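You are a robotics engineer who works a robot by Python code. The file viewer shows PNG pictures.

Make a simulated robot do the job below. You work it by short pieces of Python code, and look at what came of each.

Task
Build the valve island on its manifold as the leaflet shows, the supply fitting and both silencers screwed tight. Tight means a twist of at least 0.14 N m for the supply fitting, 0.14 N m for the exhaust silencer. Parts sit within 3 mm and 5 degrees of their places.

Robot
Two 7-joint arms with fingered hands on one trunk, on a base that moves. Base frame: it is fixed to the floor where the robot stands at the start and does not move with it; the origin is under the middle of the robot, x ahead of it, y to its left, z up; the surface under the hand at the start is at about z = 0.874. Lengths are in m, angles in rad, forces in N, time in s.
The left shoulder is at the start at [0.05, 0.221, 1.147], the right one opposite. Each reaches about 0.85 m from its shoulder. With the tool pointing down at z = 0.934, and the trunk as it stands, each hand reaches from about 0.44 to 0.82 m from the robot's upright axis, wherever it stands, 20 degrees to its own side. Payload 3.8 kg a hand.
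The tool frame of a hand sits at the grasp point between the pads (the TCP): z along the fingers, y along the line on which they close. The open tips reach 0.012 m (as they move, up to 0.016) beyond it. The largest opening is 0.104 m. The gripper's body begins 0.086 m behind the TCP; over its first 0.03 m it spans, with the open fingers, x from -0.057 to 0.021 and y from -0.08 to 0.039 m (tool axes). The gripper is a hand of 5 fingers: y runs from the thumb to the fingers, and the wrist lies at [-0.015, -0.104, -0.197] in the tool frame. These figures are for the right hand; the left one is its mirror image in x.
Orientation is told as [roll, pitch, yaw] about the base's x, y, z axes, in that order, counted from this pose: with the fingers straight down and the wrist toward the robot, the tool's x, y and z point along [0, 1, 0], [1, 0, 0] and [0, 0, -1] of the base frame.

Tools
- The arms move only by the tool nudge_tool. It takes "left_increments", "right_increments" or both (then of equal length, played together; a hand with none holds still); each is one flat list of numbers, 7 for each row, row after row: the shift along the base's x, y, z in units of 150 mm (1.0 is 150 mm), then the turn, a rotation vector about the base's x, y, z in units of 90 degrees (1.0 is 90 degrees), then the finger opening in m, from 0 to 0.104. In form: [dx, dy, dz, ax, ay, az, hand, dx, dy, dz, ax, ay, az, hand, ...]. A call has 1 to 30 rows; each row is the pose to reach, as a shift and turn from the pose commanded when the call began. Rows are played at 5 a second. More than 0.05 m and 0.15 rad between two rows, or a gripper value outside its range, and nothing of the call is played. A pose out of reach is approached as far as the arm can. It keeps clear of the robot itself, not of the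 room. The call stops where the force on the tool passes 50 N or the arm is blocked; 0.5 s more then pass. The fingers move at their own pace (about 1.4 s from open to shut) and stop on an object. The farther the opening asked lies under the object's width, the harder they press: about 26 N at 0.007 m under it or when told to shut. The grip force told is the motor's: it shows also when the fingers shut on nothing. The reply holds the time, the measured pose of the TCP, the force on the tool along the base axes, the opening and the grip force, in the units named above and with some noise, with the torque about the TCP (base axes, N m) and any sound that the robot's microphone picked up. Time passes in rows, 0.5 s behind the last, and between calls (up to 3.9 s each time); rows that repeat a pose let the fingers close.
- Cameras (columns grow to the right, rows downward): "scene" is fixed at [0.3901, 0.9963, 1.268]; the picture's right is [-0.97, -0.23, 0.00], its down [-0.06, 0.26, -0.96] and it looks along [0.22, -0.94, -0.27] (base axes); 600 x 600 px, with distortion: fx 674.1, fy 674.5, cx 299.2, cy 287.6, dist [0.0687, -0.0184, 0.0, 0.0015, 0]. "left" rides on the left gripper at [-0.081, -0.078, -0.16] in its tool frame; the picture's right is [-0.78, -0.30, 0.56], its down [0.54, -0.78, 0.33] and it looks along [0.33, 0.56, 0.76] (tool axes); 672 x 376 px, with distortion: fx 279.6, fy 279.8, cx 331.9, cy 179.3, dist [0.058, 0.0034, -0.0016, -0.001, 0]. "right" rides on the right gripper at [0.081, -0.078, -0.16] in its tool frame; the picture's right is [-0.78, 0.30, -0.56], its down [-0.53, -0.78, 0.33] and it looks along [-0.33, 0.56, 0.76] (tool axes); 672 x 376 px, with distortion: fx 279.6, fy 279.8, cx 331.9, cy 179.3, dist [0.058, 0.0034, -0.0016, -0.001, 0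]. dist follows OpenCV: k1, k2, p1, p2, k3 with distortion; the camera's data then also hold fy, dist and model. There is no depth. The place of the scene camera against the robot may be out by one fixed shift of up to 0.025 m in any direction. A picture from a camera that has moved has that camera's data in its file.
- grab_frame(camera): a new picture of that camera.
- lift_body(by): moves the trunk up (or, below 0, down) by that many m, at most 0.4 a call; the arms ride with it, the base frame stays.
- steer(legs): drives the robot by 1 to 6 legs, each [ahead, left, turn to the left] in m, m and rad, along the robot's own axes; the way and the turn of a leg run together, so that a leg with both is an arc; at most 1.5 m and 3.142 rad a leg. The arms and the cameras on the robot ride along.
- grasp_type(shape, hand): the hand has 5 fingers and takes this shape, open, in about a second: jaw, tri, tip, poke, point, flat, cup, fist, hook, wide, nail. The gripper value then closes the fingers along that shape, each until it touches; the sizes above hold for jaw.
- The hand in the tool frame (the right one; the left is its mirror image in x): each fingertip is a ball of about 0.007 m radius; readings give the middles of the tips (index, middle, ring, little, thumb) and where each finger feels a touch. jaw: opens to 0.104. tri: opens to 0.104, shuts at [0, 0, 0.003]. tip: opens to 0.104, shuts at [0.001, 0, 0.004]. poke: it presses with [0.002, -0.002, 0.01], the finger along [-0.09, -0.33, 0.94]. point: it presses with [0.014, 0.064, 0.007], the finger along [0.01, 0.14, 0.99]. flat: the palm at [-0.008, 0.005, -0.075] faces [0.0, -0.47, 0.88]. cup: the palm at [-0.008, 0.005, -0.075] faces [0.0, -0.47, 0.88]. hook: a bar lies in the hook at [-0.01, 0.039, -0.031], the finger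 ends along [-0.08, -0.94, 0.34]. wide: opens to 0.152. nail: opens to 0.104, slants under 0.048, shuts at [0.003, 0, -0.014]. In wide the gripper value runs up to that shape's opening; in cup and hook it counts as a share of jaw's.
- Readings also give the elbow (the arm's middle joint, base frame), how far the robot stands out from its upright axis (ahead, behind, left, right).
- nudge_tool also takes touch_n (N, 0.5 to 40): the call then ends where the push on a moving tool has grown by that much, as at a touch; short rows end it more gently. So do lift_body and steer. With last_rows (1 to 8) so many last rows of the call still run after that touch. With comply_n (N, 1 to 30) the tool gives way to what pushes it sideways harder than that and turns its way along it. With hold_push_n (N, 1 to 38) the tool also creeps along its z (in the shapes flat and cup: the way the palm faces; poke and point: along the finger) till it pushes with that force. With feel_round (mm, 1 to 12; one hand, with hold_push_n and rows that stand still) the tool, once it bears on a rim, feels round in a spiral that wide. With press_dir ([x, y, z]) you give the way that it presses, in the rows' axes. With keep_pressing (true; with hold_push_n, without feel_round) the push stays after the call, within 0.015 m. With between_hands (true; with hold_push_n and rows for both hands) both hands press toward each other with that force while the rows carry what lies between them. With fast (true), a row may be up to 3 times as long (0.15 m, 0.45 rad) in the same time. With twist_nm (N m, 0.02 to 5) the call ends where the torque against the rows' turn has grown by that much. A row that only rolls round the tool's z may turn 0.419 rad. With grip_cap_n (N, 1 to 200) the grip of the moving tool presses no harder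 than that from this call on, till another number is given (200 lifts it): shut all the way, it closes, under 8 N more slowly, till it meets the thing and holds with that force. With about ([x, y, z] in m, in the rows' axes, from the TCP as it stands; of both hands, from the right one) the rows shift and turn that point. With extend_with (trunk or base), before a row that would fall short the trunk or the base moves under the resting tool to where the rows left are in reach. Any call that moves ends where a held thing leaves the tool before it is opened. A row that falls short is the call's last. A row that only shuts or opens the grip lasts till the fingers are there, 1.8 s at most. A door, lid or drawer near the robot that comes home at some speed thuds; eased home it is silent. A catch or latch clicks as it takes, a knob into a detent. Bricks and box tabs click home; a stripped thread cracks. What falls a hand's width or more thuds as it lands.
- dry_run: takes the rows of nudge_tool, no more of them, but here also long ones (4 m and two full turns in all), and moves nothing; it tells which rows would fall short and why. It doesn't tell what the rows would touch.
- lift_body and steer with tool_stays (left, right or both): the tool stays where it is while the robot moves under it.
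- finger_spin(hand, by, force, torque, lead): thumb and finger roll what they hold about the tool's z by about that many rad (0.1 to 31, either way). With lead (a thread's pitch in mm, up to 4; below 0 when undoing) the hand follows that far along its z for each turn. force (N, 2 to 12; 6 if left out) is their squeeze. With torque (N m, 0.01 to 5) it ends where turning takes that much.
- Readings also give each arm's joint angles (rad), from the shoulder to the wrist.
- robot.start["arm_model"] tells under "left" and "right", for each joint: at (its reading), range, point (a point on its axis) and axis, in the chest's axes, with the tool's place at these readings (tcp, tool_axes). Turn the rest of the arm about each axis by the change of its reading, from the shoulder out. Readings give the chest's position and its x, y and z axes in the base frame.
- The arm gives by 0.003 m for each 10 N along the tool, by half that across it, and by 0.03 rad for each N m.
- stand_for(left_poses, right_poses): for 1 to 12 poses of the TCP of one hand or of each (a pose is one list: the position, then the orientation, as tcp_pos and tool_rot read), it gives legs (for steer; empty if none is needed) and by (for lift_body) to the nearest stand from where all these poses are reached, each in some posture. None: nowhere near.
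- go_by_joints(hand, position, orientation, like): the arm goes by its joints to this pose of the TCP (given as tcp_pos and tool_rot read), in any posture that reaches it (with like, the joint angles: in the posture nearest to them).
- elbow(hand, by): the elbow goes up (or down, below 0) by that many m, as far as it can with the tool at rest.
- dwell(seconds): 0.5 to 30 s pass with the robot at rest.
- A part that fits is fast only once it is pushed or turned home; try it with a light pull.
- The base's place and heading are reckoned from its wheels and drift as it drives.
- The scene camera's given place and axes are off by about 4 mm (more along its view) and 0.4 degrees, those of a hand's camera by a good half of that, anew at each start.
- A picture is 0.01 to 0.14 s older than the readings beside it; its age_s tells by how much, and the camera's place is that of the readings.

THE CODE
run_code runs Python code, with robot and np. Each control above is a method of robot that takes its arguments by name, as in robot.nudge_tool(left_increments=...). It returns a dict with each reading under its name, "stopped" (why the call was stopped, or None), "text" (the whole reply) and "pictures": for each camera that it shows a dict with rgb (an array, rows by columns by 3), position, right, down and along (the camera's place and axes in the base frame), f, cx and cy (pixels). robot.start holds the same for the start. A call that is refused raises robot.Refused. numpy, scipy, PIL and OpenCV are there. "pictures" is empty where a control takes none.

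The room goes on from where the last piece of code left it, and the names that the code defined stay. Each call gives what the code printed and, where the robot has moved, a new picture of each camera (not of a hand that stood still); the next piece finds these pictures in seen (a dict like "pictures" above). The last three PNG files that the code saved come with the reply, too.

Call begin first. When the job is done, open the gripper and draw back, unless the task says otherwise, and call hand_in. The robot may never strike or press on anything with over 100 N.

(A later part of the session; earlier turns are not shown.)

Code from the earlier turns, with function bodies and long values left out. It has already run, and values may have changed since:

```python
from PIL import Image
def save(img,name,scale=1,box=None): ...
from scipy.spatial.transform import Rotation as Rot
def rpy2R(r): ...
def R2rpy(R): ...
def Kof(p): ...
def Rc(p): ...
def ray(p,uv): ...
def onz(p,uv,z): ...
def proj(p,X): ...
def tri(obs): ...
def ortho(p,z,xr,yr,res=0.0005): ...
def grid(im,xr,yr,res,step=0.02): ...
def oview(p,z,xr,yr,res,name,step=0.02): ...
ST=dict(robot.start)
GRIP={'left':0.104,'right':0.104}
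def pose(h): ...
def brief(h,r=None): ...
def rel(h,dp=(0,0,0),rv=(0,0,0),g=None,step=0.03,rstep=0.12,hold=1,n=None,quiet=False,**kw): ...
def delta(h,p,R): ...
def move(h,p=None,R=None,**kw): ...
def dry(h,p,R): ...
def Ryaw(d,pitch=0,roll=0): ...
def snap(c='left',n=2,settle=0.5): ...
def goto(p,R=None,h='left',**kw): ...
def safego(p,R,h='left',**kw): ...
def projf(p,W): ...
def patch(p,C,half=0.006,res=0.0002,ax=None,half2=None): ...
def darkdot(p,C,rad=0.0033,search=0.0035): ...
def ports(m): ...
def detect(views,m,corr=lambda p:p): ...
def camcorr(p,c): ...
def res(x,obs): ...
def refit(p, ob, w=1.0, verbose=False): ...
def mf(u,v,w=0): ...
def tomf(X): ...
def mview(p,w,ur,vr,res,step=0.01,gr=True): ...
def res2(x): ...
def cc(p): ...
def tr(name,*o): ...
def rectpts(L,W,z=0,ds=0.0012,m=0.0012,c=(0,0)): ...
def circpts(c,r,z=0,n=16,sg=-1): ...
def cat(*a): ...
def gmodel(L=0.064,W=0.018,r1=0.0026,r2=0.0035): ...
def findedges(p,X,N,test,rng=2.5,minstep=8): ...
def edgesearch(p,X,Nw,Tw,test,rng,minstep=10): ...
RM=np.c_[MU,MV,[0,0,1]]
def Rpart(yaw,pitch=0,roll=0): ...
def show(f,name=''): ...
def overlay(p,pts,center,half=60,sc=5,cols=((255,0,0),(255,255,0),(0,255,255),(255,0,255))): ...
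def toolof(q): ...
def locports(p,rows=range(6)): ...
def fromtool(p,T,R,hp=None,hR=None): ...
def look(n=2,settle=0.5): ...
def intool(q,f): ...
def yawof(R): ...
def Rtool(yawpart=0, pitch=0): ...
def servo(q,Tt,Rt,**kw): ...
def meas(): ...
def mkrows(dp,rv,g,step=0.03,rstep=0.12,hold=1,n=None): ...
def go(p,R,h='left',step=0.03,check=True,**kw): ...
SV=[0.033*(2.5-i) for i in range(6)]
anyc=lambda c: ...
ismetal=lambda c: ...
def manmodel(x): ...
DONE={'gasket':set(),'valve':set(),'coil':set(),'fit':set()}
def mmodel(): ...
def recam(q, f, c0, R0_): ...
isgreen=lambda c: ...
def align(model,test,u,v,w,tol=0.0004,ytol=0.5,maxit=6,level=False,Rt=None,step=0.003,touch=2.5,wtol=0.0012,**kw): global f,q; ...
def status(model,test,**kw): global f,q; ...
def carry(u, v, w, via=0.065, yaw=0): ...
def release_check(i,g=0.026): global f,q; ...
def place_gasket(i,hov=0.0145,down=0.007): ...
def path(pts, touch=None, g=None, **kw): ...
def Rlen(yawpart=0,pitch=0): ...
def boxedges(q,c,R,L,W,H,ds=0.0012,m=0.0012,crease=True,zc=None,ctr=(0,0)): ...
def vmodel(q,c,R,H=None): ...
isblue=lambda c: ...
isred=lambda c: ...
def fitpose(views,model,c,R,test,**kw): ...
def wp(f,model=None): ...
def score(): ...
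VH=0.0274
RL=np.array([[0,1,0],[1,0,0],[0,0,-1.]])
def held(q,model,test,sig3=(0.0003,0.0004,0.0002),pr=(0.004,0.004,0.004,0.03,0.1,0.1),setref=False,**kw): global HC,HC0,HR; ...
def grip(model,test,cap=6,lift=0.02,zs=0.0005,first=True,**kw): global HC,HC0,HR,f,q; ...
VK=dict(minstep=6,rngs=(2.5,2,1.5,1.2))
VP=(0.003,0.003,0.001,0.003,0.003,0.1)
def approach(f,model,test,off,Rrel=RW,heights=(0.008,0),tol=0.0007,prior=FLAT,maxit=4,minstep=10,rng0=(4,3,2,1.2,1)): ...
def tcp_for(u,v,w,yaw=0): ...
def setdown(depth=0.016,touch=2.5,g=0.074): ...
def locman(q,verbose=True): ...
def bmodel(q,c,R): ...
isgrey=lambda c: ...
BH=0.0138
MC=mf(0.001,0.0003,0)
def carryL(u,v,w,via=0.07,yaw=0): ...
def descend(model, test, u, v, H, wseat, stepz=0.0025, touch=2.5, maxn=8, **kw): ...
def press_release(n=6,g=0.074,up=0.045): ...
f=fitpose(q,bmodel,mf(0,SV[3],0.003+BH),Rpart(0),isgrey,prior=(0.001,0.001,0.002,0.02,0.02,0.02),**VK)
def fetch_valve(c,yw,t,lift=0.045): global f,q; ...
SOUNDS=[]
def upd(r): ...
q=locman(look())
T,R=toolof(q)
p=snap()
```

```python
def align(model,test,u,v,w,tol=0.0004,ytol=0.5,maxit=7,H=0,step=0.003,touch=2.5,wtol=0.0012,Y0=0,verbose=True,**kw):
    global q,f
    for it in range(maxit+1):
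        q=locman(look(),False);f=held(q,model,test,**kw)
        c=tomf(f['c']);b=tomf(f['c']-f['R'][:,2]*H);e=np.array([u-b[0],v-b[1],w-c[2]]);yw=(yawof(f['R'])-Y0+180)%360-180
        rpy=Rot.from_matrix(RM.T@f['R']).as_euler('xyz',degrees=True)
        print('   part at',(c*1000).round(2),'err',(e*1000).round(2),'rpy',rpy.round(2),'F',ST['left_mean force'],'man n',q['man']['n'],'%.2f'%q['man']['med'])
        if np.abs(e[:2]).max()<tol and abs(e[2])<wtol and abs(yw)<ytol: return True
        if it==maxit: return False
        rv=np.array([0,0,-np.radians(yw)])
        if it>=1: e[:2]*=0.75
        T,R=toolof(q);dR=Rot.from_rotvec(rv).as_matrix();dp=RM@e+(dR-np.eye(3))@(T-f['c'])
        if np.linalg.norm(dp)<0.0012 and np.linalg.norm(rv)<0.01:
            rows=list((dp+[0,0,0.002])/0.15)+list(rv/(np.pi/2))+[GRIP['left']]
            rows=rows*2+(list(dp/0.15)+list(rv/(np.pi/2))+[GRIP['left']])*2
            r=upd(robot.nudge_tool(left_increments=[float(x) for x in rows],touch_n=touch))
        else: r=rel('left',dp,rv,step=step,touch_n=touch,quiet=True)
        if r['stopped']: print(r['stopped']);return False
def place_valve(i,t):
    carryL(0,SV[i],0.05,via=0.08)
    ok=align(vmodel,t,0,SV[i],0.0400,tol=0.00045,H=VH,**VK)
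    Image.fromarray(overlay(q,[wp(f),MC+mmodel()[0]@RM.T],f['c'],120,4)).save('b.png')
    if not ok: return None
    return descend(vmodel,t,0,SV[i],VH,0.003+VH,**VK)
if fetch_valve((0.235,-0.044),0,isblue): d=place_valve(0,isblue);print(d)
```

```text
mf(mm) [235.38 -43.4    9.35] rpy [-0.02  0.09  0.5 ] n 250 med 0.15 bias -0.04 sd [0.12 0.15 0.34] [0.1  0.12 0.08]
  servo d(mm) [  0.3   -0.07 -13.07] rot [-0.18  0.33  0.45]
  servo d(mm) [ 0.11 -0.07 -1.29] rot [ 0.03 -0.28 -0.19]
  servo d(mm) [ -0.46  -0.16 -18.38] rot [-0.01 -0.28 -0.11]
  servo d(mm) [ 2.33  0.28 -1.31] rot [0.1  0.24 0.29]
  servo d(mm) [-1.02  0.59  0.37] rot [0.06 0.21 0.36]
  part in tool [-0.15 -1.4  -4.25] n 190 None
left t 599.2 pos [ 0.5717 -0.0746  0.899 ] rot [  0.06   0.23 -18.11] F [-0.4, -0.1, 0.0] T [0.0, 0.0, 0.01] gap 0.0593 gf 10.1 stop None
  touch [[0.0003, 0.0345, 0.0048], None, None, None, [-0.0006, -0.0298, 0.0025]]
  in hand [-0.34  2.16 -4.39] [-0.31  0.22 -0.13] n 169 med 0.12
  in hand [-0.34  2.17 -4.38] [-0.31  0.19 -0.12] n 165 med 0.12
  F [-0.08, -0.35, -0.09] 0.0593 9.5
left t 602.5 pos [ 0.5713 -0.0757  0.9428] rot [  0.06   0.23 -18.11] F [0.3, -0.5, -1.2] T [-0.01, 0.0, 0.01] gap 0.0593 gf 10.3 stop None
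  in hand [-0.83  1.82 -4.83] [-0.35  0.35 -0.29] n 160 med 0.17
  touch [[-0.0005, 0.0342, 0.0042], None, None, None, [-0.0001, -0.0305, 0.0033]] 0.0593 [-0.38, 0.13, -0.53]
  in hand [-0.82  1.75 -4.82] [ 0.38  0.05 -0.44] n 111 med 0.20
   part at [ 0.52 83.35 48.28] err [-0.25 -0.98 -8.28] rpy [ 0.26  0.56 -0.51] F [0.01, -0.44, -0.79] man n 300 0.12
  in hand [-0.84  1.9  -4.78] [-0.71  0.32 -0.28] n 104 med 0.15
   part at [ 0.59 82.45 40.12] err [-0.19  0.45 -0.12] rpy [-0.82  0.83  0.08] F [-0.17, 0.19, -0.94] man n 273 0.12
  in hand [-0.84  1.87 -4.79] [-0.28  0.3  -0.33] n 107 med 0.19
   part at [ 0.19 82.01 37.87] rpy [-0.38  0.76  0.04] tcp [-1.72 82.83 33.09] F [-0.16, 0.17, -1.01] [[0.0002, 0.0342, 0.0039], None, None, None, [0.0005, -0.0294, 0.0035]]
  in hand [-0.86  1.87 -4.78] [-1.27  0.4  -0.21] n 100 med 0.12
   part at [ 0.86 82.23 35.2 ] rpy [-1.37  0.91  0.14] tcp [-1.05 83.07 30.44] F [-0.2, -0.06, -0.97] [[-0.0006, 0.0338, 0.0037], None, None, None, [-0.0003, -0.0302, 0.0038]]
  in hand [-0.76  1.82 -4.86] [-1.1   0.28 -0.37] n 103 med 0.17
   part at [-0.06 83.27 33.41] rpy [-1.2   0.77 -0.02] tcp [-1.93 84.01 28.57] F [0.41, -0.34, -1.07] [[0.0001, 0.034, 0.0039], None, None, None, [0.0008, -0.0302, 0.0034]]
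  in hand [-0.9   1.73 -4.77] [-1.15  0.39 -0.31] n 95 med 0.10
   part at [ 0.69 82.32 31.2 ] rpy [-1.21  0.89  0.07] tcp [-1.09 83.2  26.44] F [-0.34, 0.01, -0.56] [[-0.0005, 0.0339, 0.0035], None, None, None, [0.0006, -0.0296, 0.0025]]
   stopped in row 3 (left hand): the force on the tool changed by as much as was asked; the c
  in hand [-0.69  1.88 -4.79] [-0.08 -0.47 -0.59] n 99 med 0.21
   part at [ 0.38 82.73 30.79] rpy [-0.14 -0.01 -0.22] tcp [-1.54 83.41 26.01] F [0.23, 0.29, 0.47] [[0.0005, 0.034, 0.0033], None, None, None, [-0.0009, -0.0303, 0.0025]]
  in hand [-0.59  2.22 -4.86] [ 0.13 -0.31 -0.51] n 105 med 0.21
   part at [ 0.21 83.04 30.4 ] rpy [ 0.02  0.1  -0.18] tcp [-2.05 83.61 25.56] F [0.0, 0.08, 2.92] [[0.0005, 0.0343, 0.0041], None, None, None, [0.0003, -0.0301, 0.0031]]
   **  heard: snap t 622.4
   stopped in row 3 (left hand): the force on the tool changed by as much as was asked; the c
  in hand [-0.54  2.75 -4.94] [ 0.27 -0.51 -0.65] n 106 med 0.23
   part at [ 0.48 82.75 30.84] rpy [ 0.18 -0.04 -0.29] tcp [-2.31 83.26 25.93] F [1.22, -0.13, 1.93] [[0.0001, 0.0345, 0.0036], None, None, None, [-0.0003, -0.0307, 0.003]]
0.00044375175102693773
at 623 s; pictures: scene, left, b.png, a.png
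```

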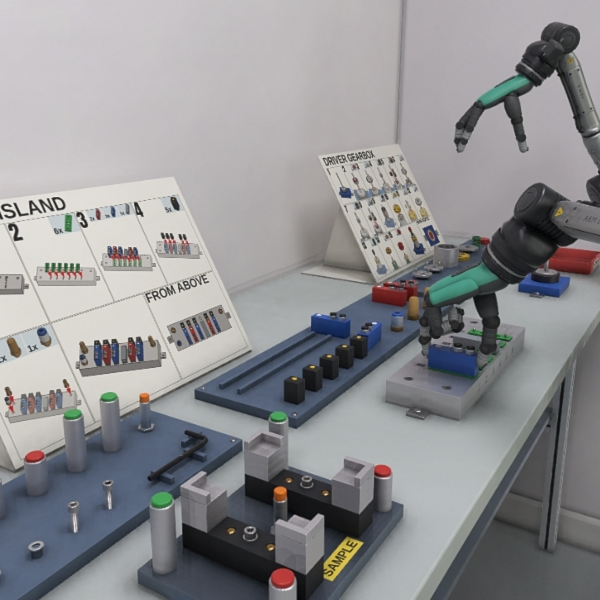

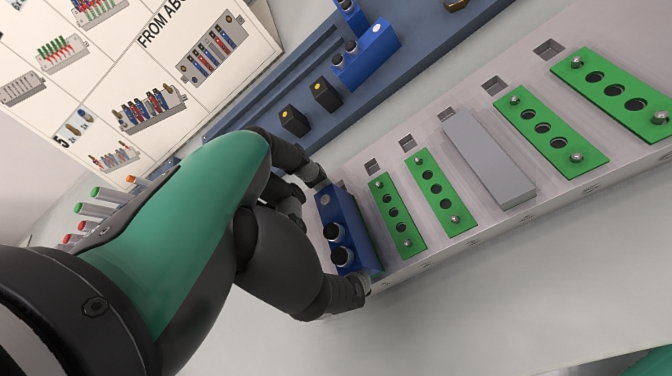

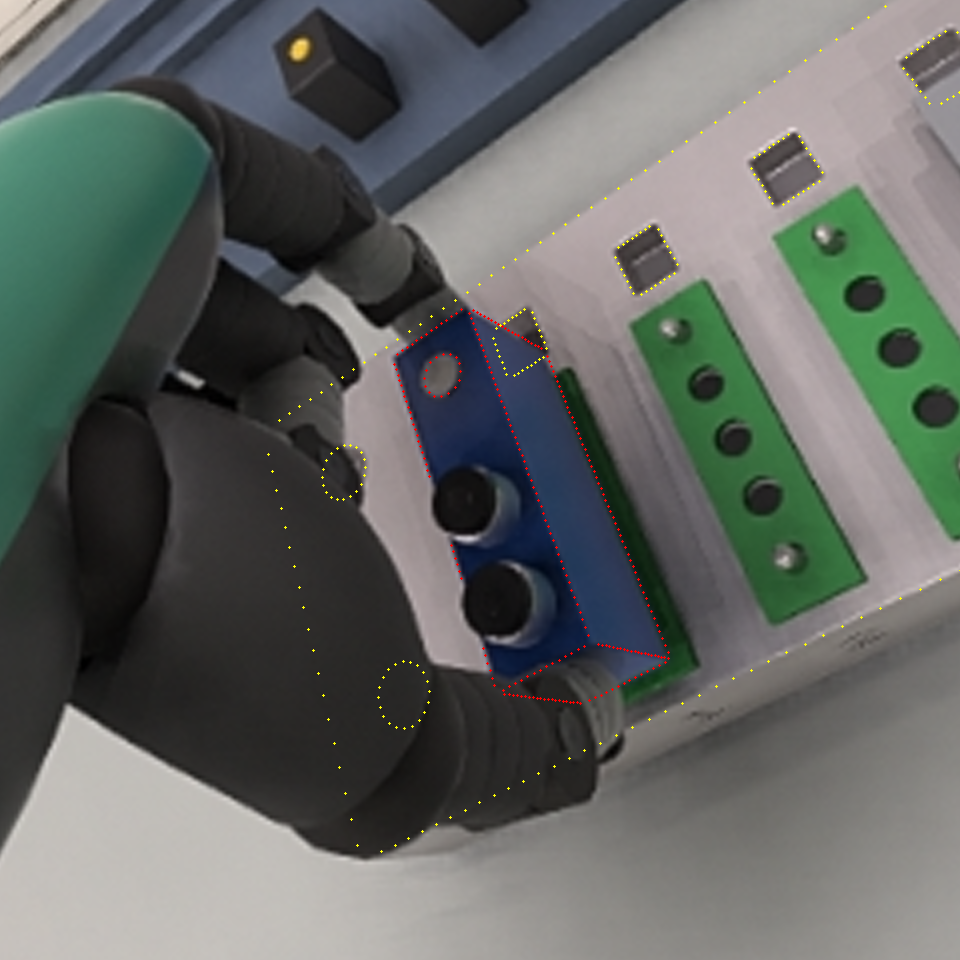

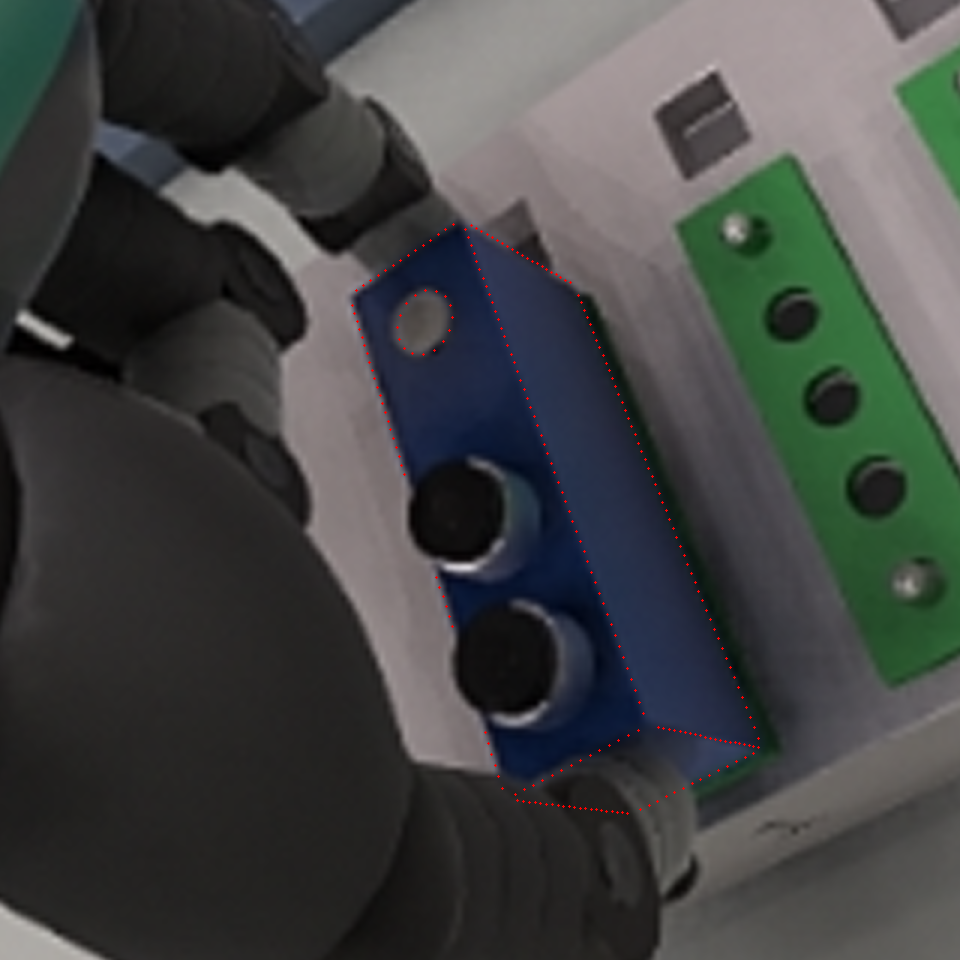

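```python
press_release();DONE['valve'].add(0)
isblue2=lambda c:(c[:,2]>1.35*c[:,0])&(c[:,2]>1.2*c[:,1])&(c[:,2]>30)
isred=lambda c:(c[:,0]>1.45*c[:,1])&(c[:,0]>1.45*c[:,2])&(c[:,0]>35)
def check_valve(i,t):
    global q,f
    q=locman(look(),False);f=fitpose(q,vmodel,mf(0,SV[i],0.003+VH),Rpart(0),t,prior=(0.001,0.001,0.002,0.02,0.02,0.02),**VK);show(f,'valve %d'%(i+1))
check_valve(0,isblue2)
if fetch_valve((0.2267,-0.2115),-1.4,isred): d=place_valve(1,isred);print(d)
```

```text
pressed: dz -0.5 [1.2, -0.7, 5.6] [] []
valve 1 mf(mm) [ 0.3  82.69 30.79] rpy [ 0.18 -0.12 -0.02] n 255 med 0.18 bias -0.13 sd [0.11 0.13 0.33] [0.11 0.15 0.08]
 mf(mm) [ 226.47 -212.03    8.9 ] rpy [ 0.13  0.05 -1.4 ] n 242 med 0.15 bias -0.07 sd [0.12 0.14 0.33] [0.1  0.13 0.08]
  servo d(mm) [  2.47  -0.66 -15.  ] rot [ 0.28  0.22 -0.16]
  servo d(mm) [ -0.65  -0.24 -18.82] rot [-0.02 -0.07  0.12]
  part in tool [ 0.24 -1.32 -3.8 ] n 203 None
left t 643.0 pos [ 0.5089 -0.2329  0.8992] rot [  0.4    0.23 -20.45] F [-0.4, 0.6, 0.1] T [0.02, -0.01, -0.01] gap 0.0592 gf 9.7 stop None
  touch [[0.0007, 0.0326, 0.0041], None, None, None, [0.0002, -0.032, 0.0029]]
  in hand [ 0.25 -0.23 -3.58] [ 0.78 -1.01 -0.34] n 176 med 0.38
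  in hand [ 0.25 -0.23 -3.6 ] [ 0.38 -0.81 -0.27] n 175 med 0.34
  F [0.0, -0.11, 0.19] 0.0593 10.3
left t 646.4 pos [ 0.5079 -0.2339  0.9436] rot [  0.4    0.23 -20.34] F [-0.6, -0.2, 0.2] T [0.0, -0.02, -0.01] gap 0.0593 gf 9.9 stop None
  in hand [ 0.03 -0.25 -3.89] [-0.26  0.22  0.25] n 223 med 0.20
  touch [[-0.0003, 0.0316, 0.0044], None, None, None, [0.0, -0.0318, 0.0036]] 0.0593 [0.1, 0.23, -1.09]
  in hand [ 0.07 -0.17 -3.97] [-0.35  0.66  0.16] n 219 med 0.16
   part at [-0.56 48.77 48.84] err [ 0.99  1.11 -8.84] rpy [-0.79  0.9   0.32] F [-0.1, 0.03, -0.92] man n 275 0.11
  in hand [ 0.09 -0.38 -3.91] [-0.38 -0.09 -0.17] n 218 med 0.16
   part at [ 0.03 50.3  38.63] err [ 0.07 -0.43  1.37] rpy [-0.78  0.2  -0.01] F [-0.28, -0.21, -0.93] man n 271 0.11
  in hand [ 0.07 -0.41 -3.95] [-0.41 -0.04 -0.14] n 215 med 0.16
   part at [ 0.29 50.28 40.13] err [-0.18 -0.4  -0.13] rpy [-0.79  0.21  0.03] F [-0.18, -0.05, -0.58] man n 279 0.10
  in hand [ 0.08 -0.54 -3.9 ] [-0.38 -0.49 -0.33] n 217 med 0.18
   part at [-1.15 49.16 38.52] rpy [-0.76 -0.19 -0.16] tcp [-0.64 49.06 34.62] F [-0.18, -0.17, -0.22] [[0.0002, 0.0316, 0.0039], None, None, None, [0.0001, -0.0318, 0.0035]]
  in hand [ 0.11 -0.51 -3.82] [-0.39 -0.64 -0.37] n 217 med 0.18
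   part at [-0.01 50.27 36.63] rpy [-0.79 -0.3  -0.2 ] tcp [ 0.48 50.13 32.81] F [-0.09, 0.09, -0.82] [[-0.0005, 0.0321, 0.0045], None, None, None, [-0.0002, -0.0324, 0.0032]]
   stopped in row 3 (left hand): the force on the tool changed by as much as was asked; the c
  in hand [-0.17 -0.54 -3.86] [ 0.09 -0.19  0.11] n 216 med 0.16
   part at [ 0.64 49.06 36.36] rpy [-0.32  0.12  0.28] tcp [ 1.16 49.2  32.5 ] F [-0.49, 0.14, -0.23] [[-0.0006, 0.032, 0.0043], None, None, None, [-0.0001, -0.0319, 0.0033]]
  in hand [-0.12 -0.27 -3.83] [-0.76  0.46  0.48] n 221 med 0.16
   part at [ 0.68 49.86 33.64] rpy [-1.15  0.68  0.64] tcp [ 0.93 49.96 29.81] F [-0.87, 0.06, -0.58] [[-0.0005, 0.032, 0.004], None, None, None, [-0.0007, -0.0312, 0.0028]]
  in hand [ 0.03 -0.31 -3.95] [-0.59  0.74  0.18] n 221 med 0.19
   part at [ 0.79 50.08 32.15] rpy [-1.    1.07  0.34] tcp [ 1.08 50.02 28.19] F [-0.62, 0.25, -0.41] [[-0.0003, 0.0314, 0.0034], None, None, None, [0.0006, -0.0329, 0.0023]]
   stopped in row 4 (left hand): the force on the tool changed by as much as was asked; the c
  in hand [ 0.03  0.02 -4.09] [0.2  0.52 0.1 ] n 223 med 0.20
   part at [ 0.19 49.91 30.73] rpy [-0.2   0.69  0.24] tcp [ 0.17 49.85 26.63] F [-0.41, 0.03, 1.25] [[0.0001, 0.0316, 0.0036], None, None, None, [0.0006, -0.0318, 0.0032]]
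0.00032589862316676974
at 667 s; pictures: scene, left, b.png, a.png
```

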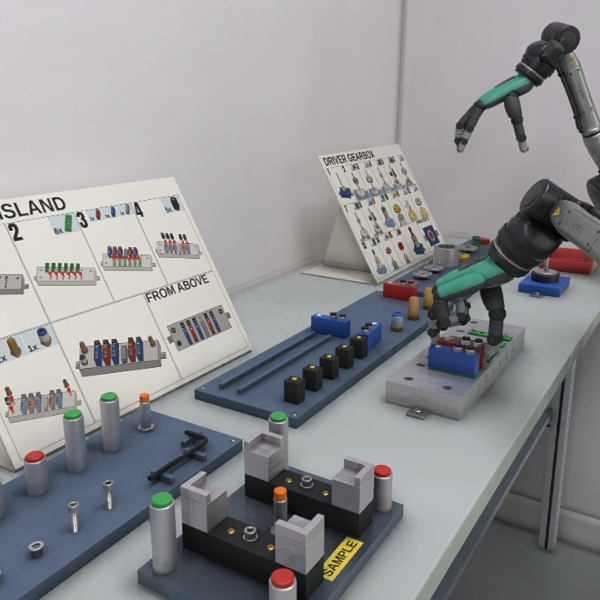

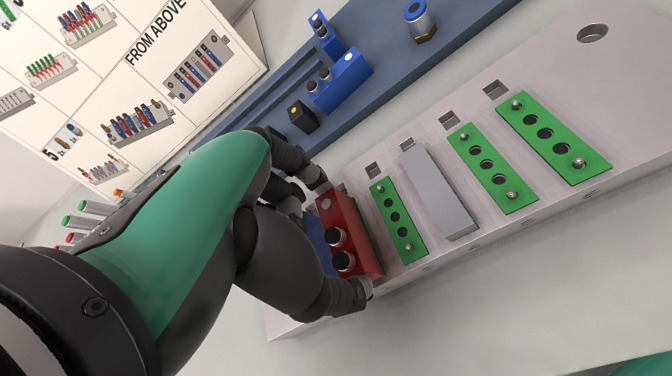

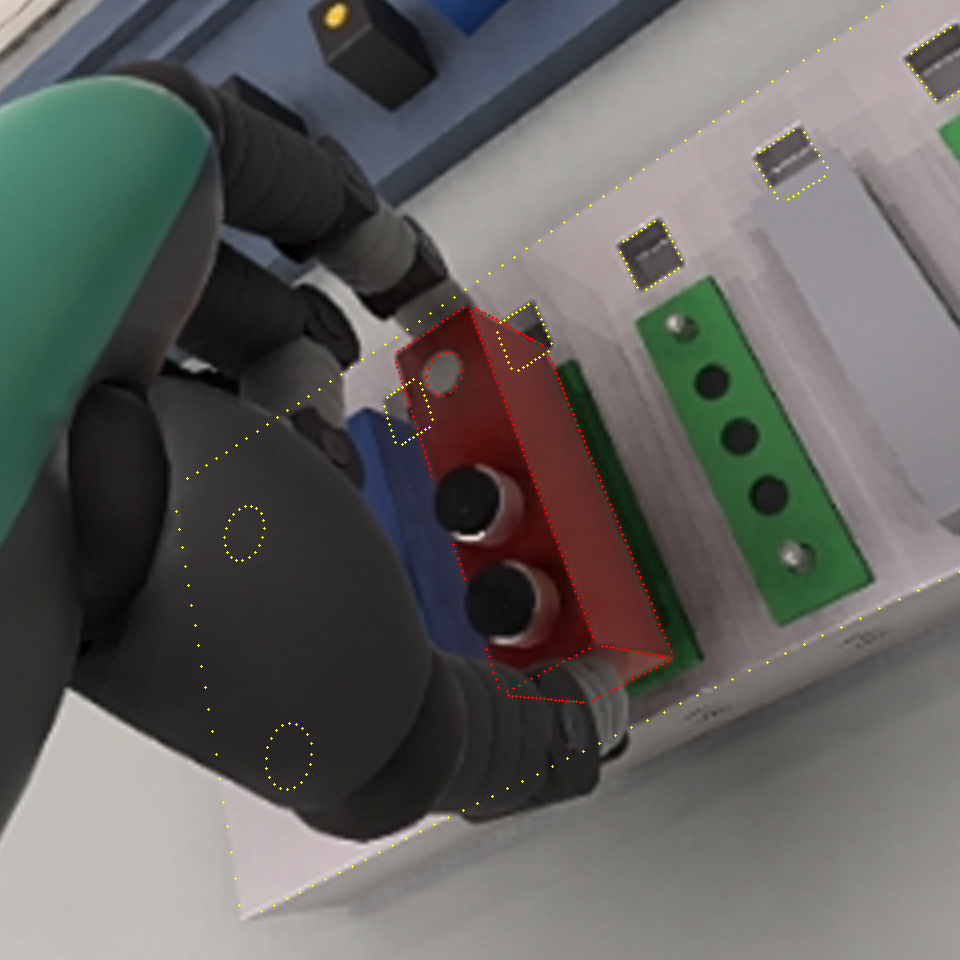

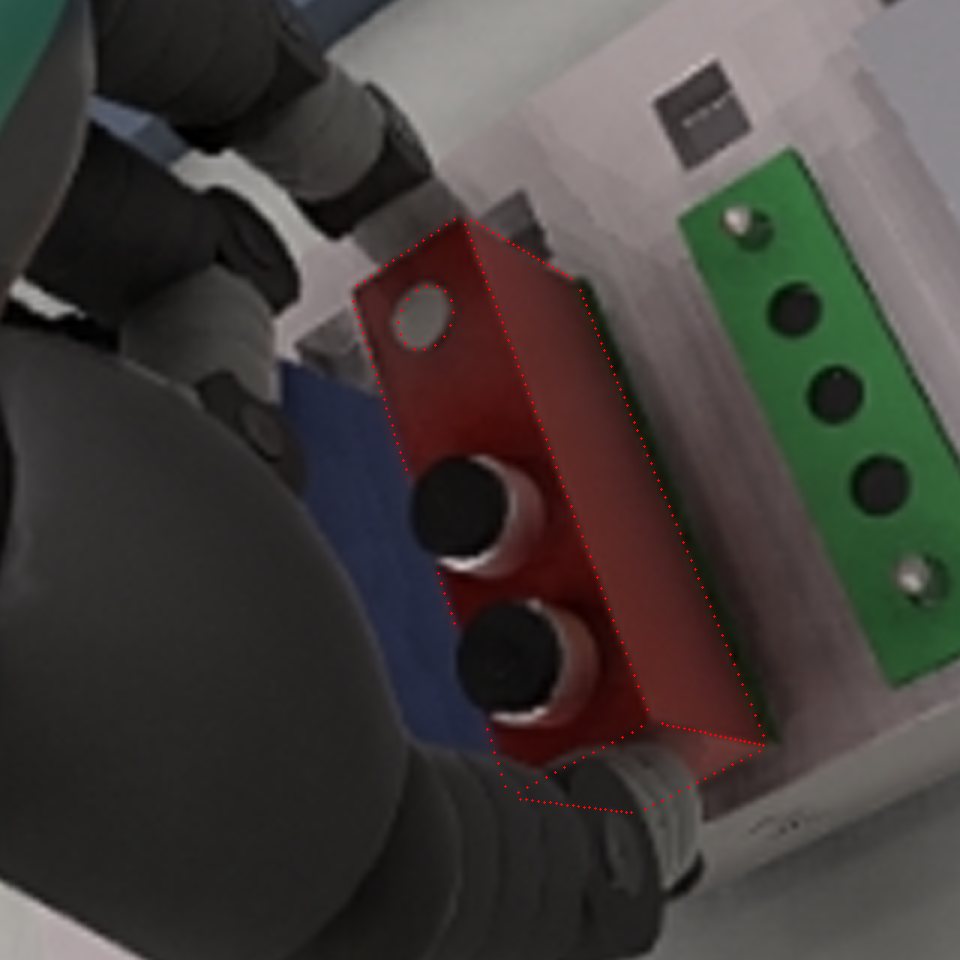

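```python
def snap_release(since,g=0.074,up=0.045):
    for n in(6,9):
        z0=ST['left_tcp_pos'][2]
        r=rel('left',hold=5,hold_push_n=n,quiet=True);print('  pressed: dz %.1f'%((ST['left_tcp_pos'][2]-z0)*1000),ST['left_wrist_force'])
        if any('snap' in l and t>=since for t,l in SOUNDS): break
    else: print('NO SNAP');return False
    rel('left',(0,0,0.0012),n=1,quiet=True)
    rel('left',g=g,hold=3,quiet=True);rel('left',(0,0,up),step=0.006,quiet=True);return True
if snap_release(650):
    check_valve(1,isred);DONE['valve'].add(1)
    t0=ST['time_s']
    if fetch_valve((0.236,-0.004),0,isblue):
        d=place_valve(2,isblue2);print(d)
        if d is not None and abs(d)<0.0012 and snap_release(t0): check_valve(2,isblue2);DONE['valve'].add(2)
```

```text
**  heard: snap t 668.8
  pressed: dz -0.1 [-0.5, -0.8, 5.4]
valve 2 mf(mm) [ 0.36 49.7  30.62] rpy [ 0.31  0.16 -0.05] n 260 med 0.14 bias -0.08 sd [0.11 0.14 0.35] [0.11 0.15 0.08]
 mf(mm) [236.55  -4.21   9.88] rpy [ 0.04  0.08 -0.02] n 249 med 0.16 bias -0.05 sd [0.14 0.15 0.34] [0.1  0.14 0.08]
  servo d(mm) [  1.26   1.47 -15.34] rot [ 0.11  0.1  -0.12]
  servo d(mm) [ 1.13  1.52 -0.84] rot [-0.02  0.08 -0.1 ]
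  servo d(mm) [ -0.3   -0.43 -18.47] rot [-0.29 -0.19  0.21]
  part in tool [-0.16 -1.52 -3.85] n 196 None
left t 688.7 pos [ 0.5853 -0.0383  0.899 ] rot [ -0.29  -0.06 -18.91] F [-0.2, 0.4, -0.2] T [-0.05, 0.02, 0.02] gap 0.0597 gf 10.1 stop None
  touch [[0.0, 0.0334, 0.0042], None, None, None, [-0.0003, -0.031, 0.0037]]
  in hand [-0.38  0.79 -4.19] [-0.07 -0.03  0.02] n 166 med 0.19
  in hand [-0.39  0.76 -4.16] [-0.02 -0.19 -0.04] n 165 med 0.22
  F [0.21, -0.15, 0.03] 0.0597 10.3
left t 692.2 pos [ 0.5843 -0.0399  0.9438] rot [ -0.17  -0.06 -18.96] F [0.2, 0.3, -1.0] T [-0.02, 0.02, 0.03] gap 0.0597 gf 10.3 stop None
  in hand [-0.48  0.71 -3.92] [ 0.11 -0.45 -0.1 ] n 155 med 0.18
  touch [[0.0001, 0.0332, 0.004], None, None, None, [0.0004, -0.0312, 0.0037]] 0.0597 [-0.15, 0.04, -1.01]
  in hand [-0.56  0.87 -3.89] [0.2  0.1  0.24] n 223 med 0.18
   part at [ 2.45 15.98 52.52] err [ -2.23   0.38 -12.52] rpy [0.3  0.46 0.62] F [0.06, 0.47, -0.71] man n 291 0.12
  in hand [-0.6   0.79 -3.98] [0.34 0.17 0.23] n 222 med 0.16
   part at [ 0.39 16.3  39.14] err [-0.27 -0.11  0.86] rpy [0.63 0.25 0.08] F [0.14, 0.14, -0.66] man n 288 0.12
  in hand [-0.25  0.97 -4.05] [ 0.47  0.29 -0.34] n 225 med 0.16
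   part at [-0.22 17.02 37.03] rpy [ 0.76  0.34 -0.5 ] tcp [-1.19 17.3  32.98] F [-0.06, 0.45, -0.68] [[-0.0006, 0.0334, 0.0043], None, None, None, [0.0009, -0.0313, 0.0029]]
  in hand [-0.58  0.96 -3.99] [-0.24  0.28  0.33] n 224 med 0.14
   part at [ 0.45 16.72 34.27] rpy [0.06 0.33 0.19] tcp [-0.52 17.32 30.28] F [-0.24, -0.51, -0.35] [[0.0005, 0.033, 0.0043], None, None, None, [0.0003, -0.0318, 0.0039]]
  in hand [-0.71  1.   -3.91] [0.36 0.02 0.39] n 223 med 0.19
   part at [ 0.12 16.2  32.05] rpy [0.69 0.08 0.24] tcp [-0.89 16.94 28.14] F [0.3, 0.37, -0.82] [[-0.0008, 0.0331, 0.0037], None, None, None, [0.0003, -0.031, 0.0036]]
  in hand [-0.35  0.96 -4.18] [-0.13  0.07 -0.04] n 224 med 0.21
   part at [ 0.08 16.34 30.7 ] rpy [ 0.2   0.14 -0.18] tcp [-0.89 16.72 26.53] F [-0.07, 0.53, -0.03] [[0.0, 0.0331, 0.0038], None, None, None, [0.0002, -0.0313, 0.0025]]
   stopped in row 2 (left hand): the force on the tool changed by as much as was asked; the c
  in hand [-0.27  1.01 -4.22] [ 0.18  0.31 -0.1 ] n 220 med 0.21
   part at [ 0.   16.13 30.83] rpy [ 0.51  0.37 -0.23] tcp [-1.01 16.43 26.6 ] F [-0.04, -0.09, -0.46] [[-0.0003, 0.033, 0.0038], None, None, None, [0.0001, -0.0311, 0.0026]]
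   stopped in row 3 (left hand): the force on the tool changed by as much as was asked; the c
  in hand [-0.21  1.19 -4.26] [ 0.15  0.25 -0.08] n 221 med 0.21
   part at [-0.16 16.71 30.63] rpy [ 0.47  0.25 -0.19] tcp [-1.35 16.95 26.36] F [0.23, -0.35, 0.03] [[-0.0001, 0.0326, 0.0034], None, None, None, [0.0002, -0.031, 0.0031]]
   stopped in row 3 (left hand): the force on the tool changed by as much as was asked; the c
  in hand [-0.03  1.07 -4.31] [-0.25  0.13 -0.16] n 221 med 0.19
   part at [ 0.3  16.47 30.43] rpy [ 0.06  0.12 -0.3 ] tcp [-0.78 16.52 26.12] F [0.02, 0.08, 1.32] [[-0.0003, 0.0329, 0.0042], None, None, None, [0.0008, -0.0307, 0.0028]]
2.78344052677508e-05
   **  heard: snap t 713.6
  pressed: dz -0.2 [-1.3, 0.9, 4.5]
valve 3 mf(mm) [ 0.49 16.84 30.29] rpy [ 0.37  0.01 -0.44] n 256 med 0.11 bias -0.03 sd [0.12 0.14 0.35] [0.11 0.15 0.08]
at 719 s; pictures: scene, left, b.png, a.png
```

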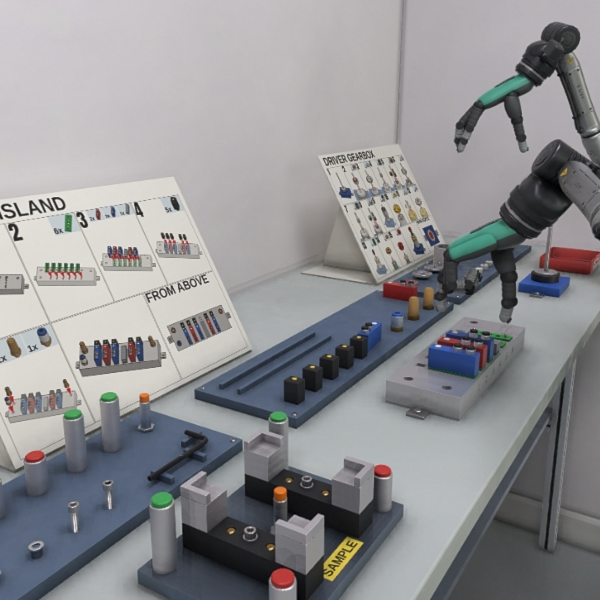

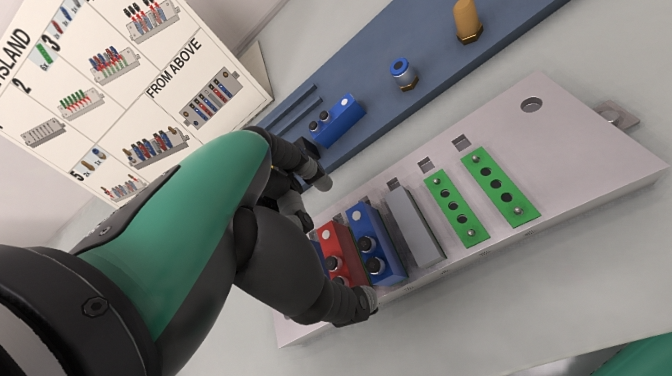

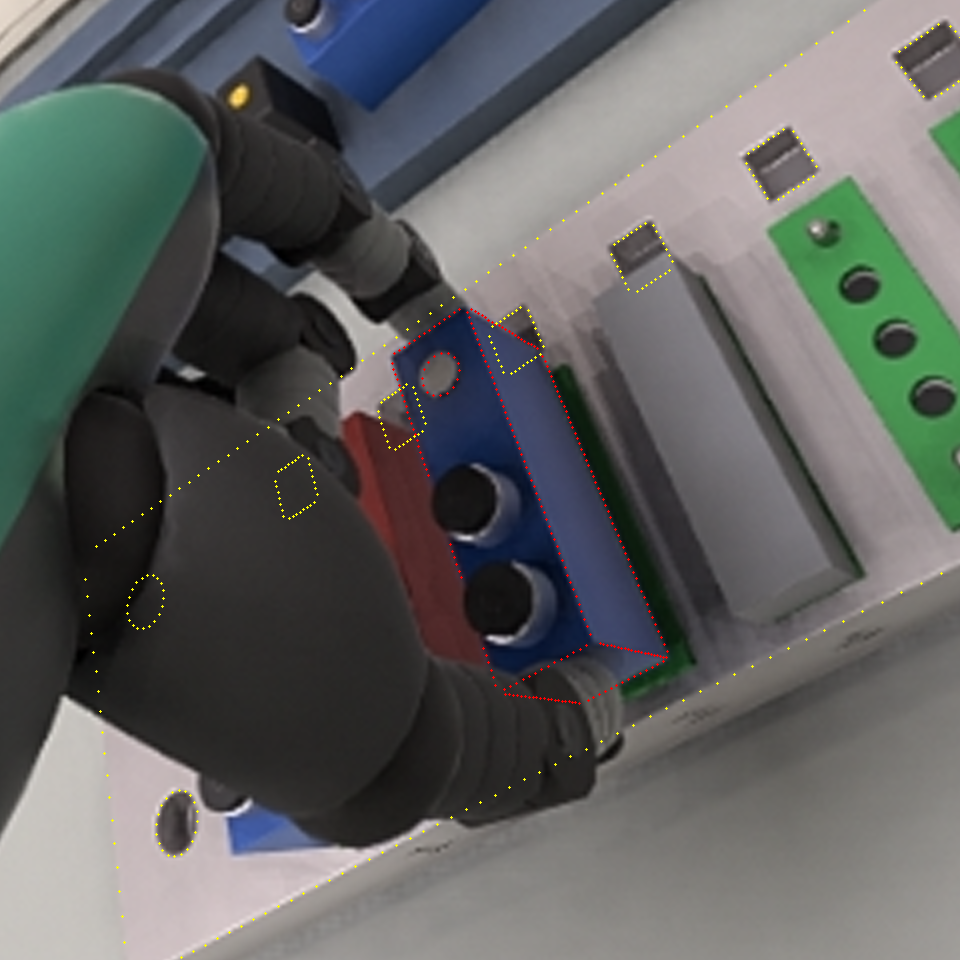

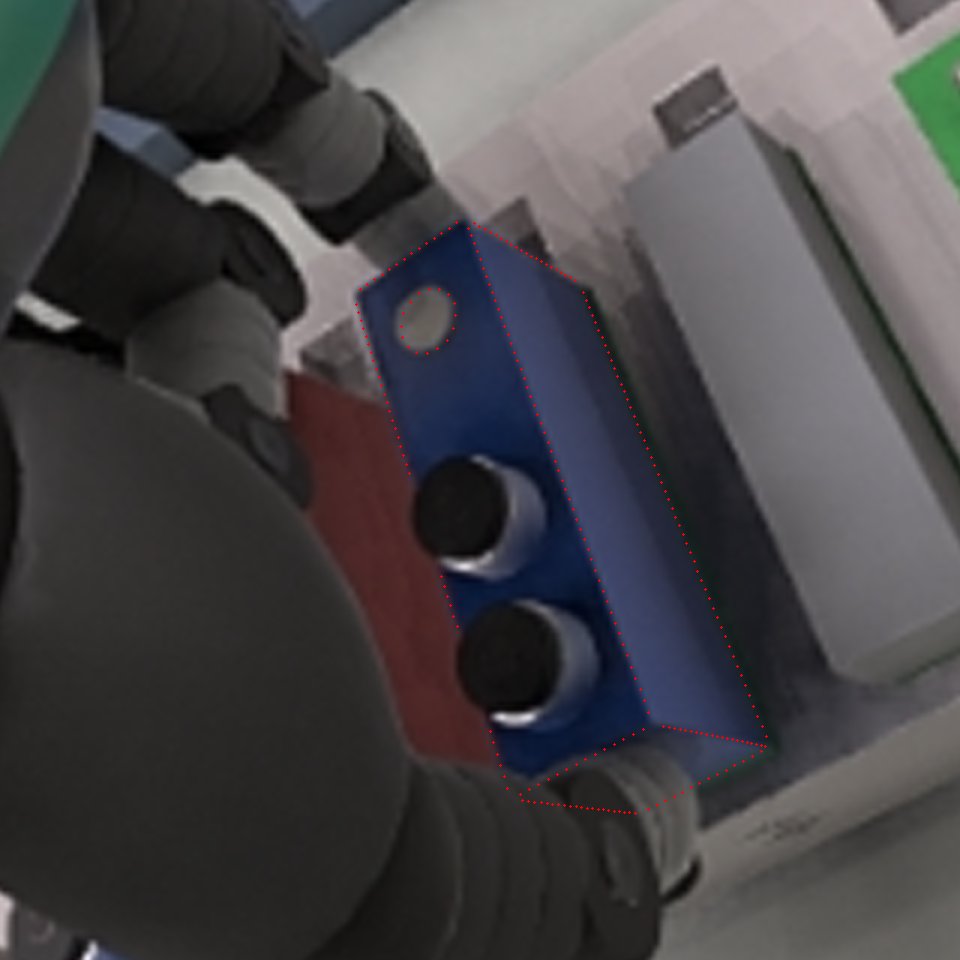

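```python
t0=ST['time_s']
if fetch_valve((0.2214,-0.2496),-1.6,isred):
    d=place_valve(4,isred);print(d)
    if d is not None and abs(d)<0.0012 and snap_release(t0): check_valve(4,isred);DONE['valve'].add(4)
```

```text
mf(mm) [ 222.19 -249.46    9.34] rpy [ 0.06 -0.15 -1.88] n 247 med 0.19 bias -0.12 sd [0.12 0.14 0.33] [0.11 0.13 0.08]
  servo d(mm) [  0.3   -1.42 -16.35] rot [-0.09  0.06 -0.05]
  servo d(mm) [-1.48  0.51 -0.13] rot [-0.25  0.19 -0.16]
  servo d(mm) [  0.4    0.25 -18.63] rot [-0.04 -0.25 -0.18]
  servo d(mm) [-0.56  1.01 -0.48] rot [ 0.06 -0.12  0.16]
  servo d(mm) [ 0.82 -0.31  0.27] rot [ 0.03 -0.17  0.15]
  servo d(mm) [ 0.29 -0.28  0.89] rot [-0.27  0.22  0.17]
  part in tool [-0.08 -1.14 -3.63] n 224 None
left t 736.3 pos [ 0.4905 -0.2665  0.9001] rot [ -0.8   -0.11 -20.45] F [0.8, -0.2, 0.6] T [0.01, 0.0, -0.01] gap 0.0586 gf 9.8 stop None
  touch [[0.0006, 0.033, 0.0037], None, None, None, [0.0004, -0.0312, 0.0027]]
  in hand [-0.07  0.54 -3.63] [ 0.46  0.78 -0.37] n 213 med 0.25
  in hand [-0.11  0.51 -3.69] [ 0.47  0.75 -0.37] n 211 med 0.26
  F [-0.26, -0.3, -0.51] 0.0586 10.7
left t 740.1 pos [ 0.4929 -0.2672  0.9456] rot [ -0.8   -0.11 -20.45] F [-0.6, -0.3, -1.0] T [-0.02, 0.0, 0.03] gap 0.0587 gf 10.3 stop None
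  in hand [ 0.2   0.84 -3.  ] [ 0.49  0.74 -0.4 ] n 218 med 0.19
  touch [[0.0003, 0.0331, 0.0042], None, None, None, [0.0, -0.0313, 0.0026]] 0.0587 [0.15, -0.36, -0.82]
  in hand [-0.22  0.81 -2.99] [0.15 0.91 0.34] n 216 med 0.15
   part at [ -0.88 -50.47  51.12] err [  1.43   1.01 -11.12] rpy [-0.09  1.14  0.43] F [0.08, 0.31, -0.41] man n 214 0.14
  in hand [-0.05  0.8  -2.99] [ 0.39  0.79 -0.18] n 217 med 0.15
   part at [  1.03 -50.08  40.28] err [-0.48  0.54 -0.28] rpy [ 0.08  1.15 -0.61] F [0.28, 0.63, -1.09] man n 210 0.10
  in hand [-0.04  0.86 -2.97] [ 0.38  0.98 -0.1 ] n 218 med 0.15
   part at [  1.4  -50.05  40.66] err [-0.74  0.51 -0.66] rpy [ 0.07  1.38 -0.06] F [-0.08, -0.14, -0.9] man n 211 0.11
  in hand [-0.04  0.79 -2.97] [ 0.35  0.72 -0.19] n 219 med 0.16
   part at [  0.7  -49.28  39.82] err [-0.15 -0.23  0.18] rpy [ 0.04  1.16 -0.14] F [0.04, -0.26, -1.23] man n 211 0.12
  in hand [-0.03  0.83 -2.95] [ 0.41  0.74 -0.2 ] n 218 med 0.14
   part at [  0.36 -48.65  36.85] rpy [-0.17  1.1  -0.22] tcp [ -0.48 -48.64  33.91] F [-0.15, 0.11, -0.62] [[-0.0001, 0.0325, 0.0039], None, None, None, [-0.0006, -0.0318, 0.0031]]
  in hand [-0.05  0.77 -2.95] [ 0.14  0.52 -0.24] n 219 med 0.18
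   part at [  0.19 -49.14  34.5 ] rpy [-0.32  0.91 -0.24] tcp [ -0.6  -49.12  31.56] F [-0.01, -0.06, -1.16] [[0.0001, 0.0332, 0.0034], None, None, None, [0.0001, -0.0307, 0.0032]]
  in hand [-0.12  0.85 -2.97] [ 2.3   0.77 -0.07] n 221 med 0.13
   part at [  0.64 -50.45  31.87] rpy [ 1.89  1.11 -0.05] tcp [ -0.22 -50.35  28.9 ] F [0.12, 0.2, -0.92] [[0.0001, 0.0332, 0.0041], None, None, None, [-0.0004, -0.0317, 0.003]]
  in hand [ 0.16  0.97 -3.09] [ 0.61  0.37 -0.06] n 221 med 0.14
   part at [  0.32 -49.58  30.55] rpy [ 0.22  0.71 -0.03] tcp [ -0.67 -49.76  27.48] F [0.86, 0.1, 1.75] [[-0.0009, 0.033, 0.004], None, None, None, [-0.0001, -0.0309, 0.0027]]
   **  heard: snap t 760.3
   stopped in row 3 (left hand): the force on the tool changed by as much as was asked; the c
  in hand [ 0.5   0.46 -3.18] [ 0.42  0.32 -0.13] n 220 med 0.19
   part at [  0.37 -49.38  30.92] rpy [ 0.07  0.67 -0.06] tcp [ -0.12 -49.9   27.75] F [-0.62, 1.57, 0.58] [[-0.0001, 0.0318, 0.0044], None, None, None, [0.0001, -0.0322, 0.003]]
   stopped in row 4 (left hand): the force on the tool changed by as much as was asked; the c
  in hand [ 0.26  0.46 -3.16] [ 0.38  0.18 -0.12] n 218 med 0.19
   part at [  0.25 -49.39  31.05] rpy [ 0.    0.51 -0.08] tcp [ -0.23 -49.67  27.9 ] F [-0.03, 1.23, 0.98] [[0.0, 0.0318, 0.0039], None, None, None, [0.0007, -0.0317, 0.0026]]
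0.0006518944174665857
  pressed: dz -0.6 [-1.4, 1.3, 4.4]
valve 5 mf(mm) [  0.43 -49.08  30.05] rpy [ 0.22 -0.28 -0.23] n 254 med 0.11 bias -0.04 sd [0.11 0.14 0.33] [0.11 0.15 0.08]
at 770 s; pictures: scene, left, b.png, a.png
```

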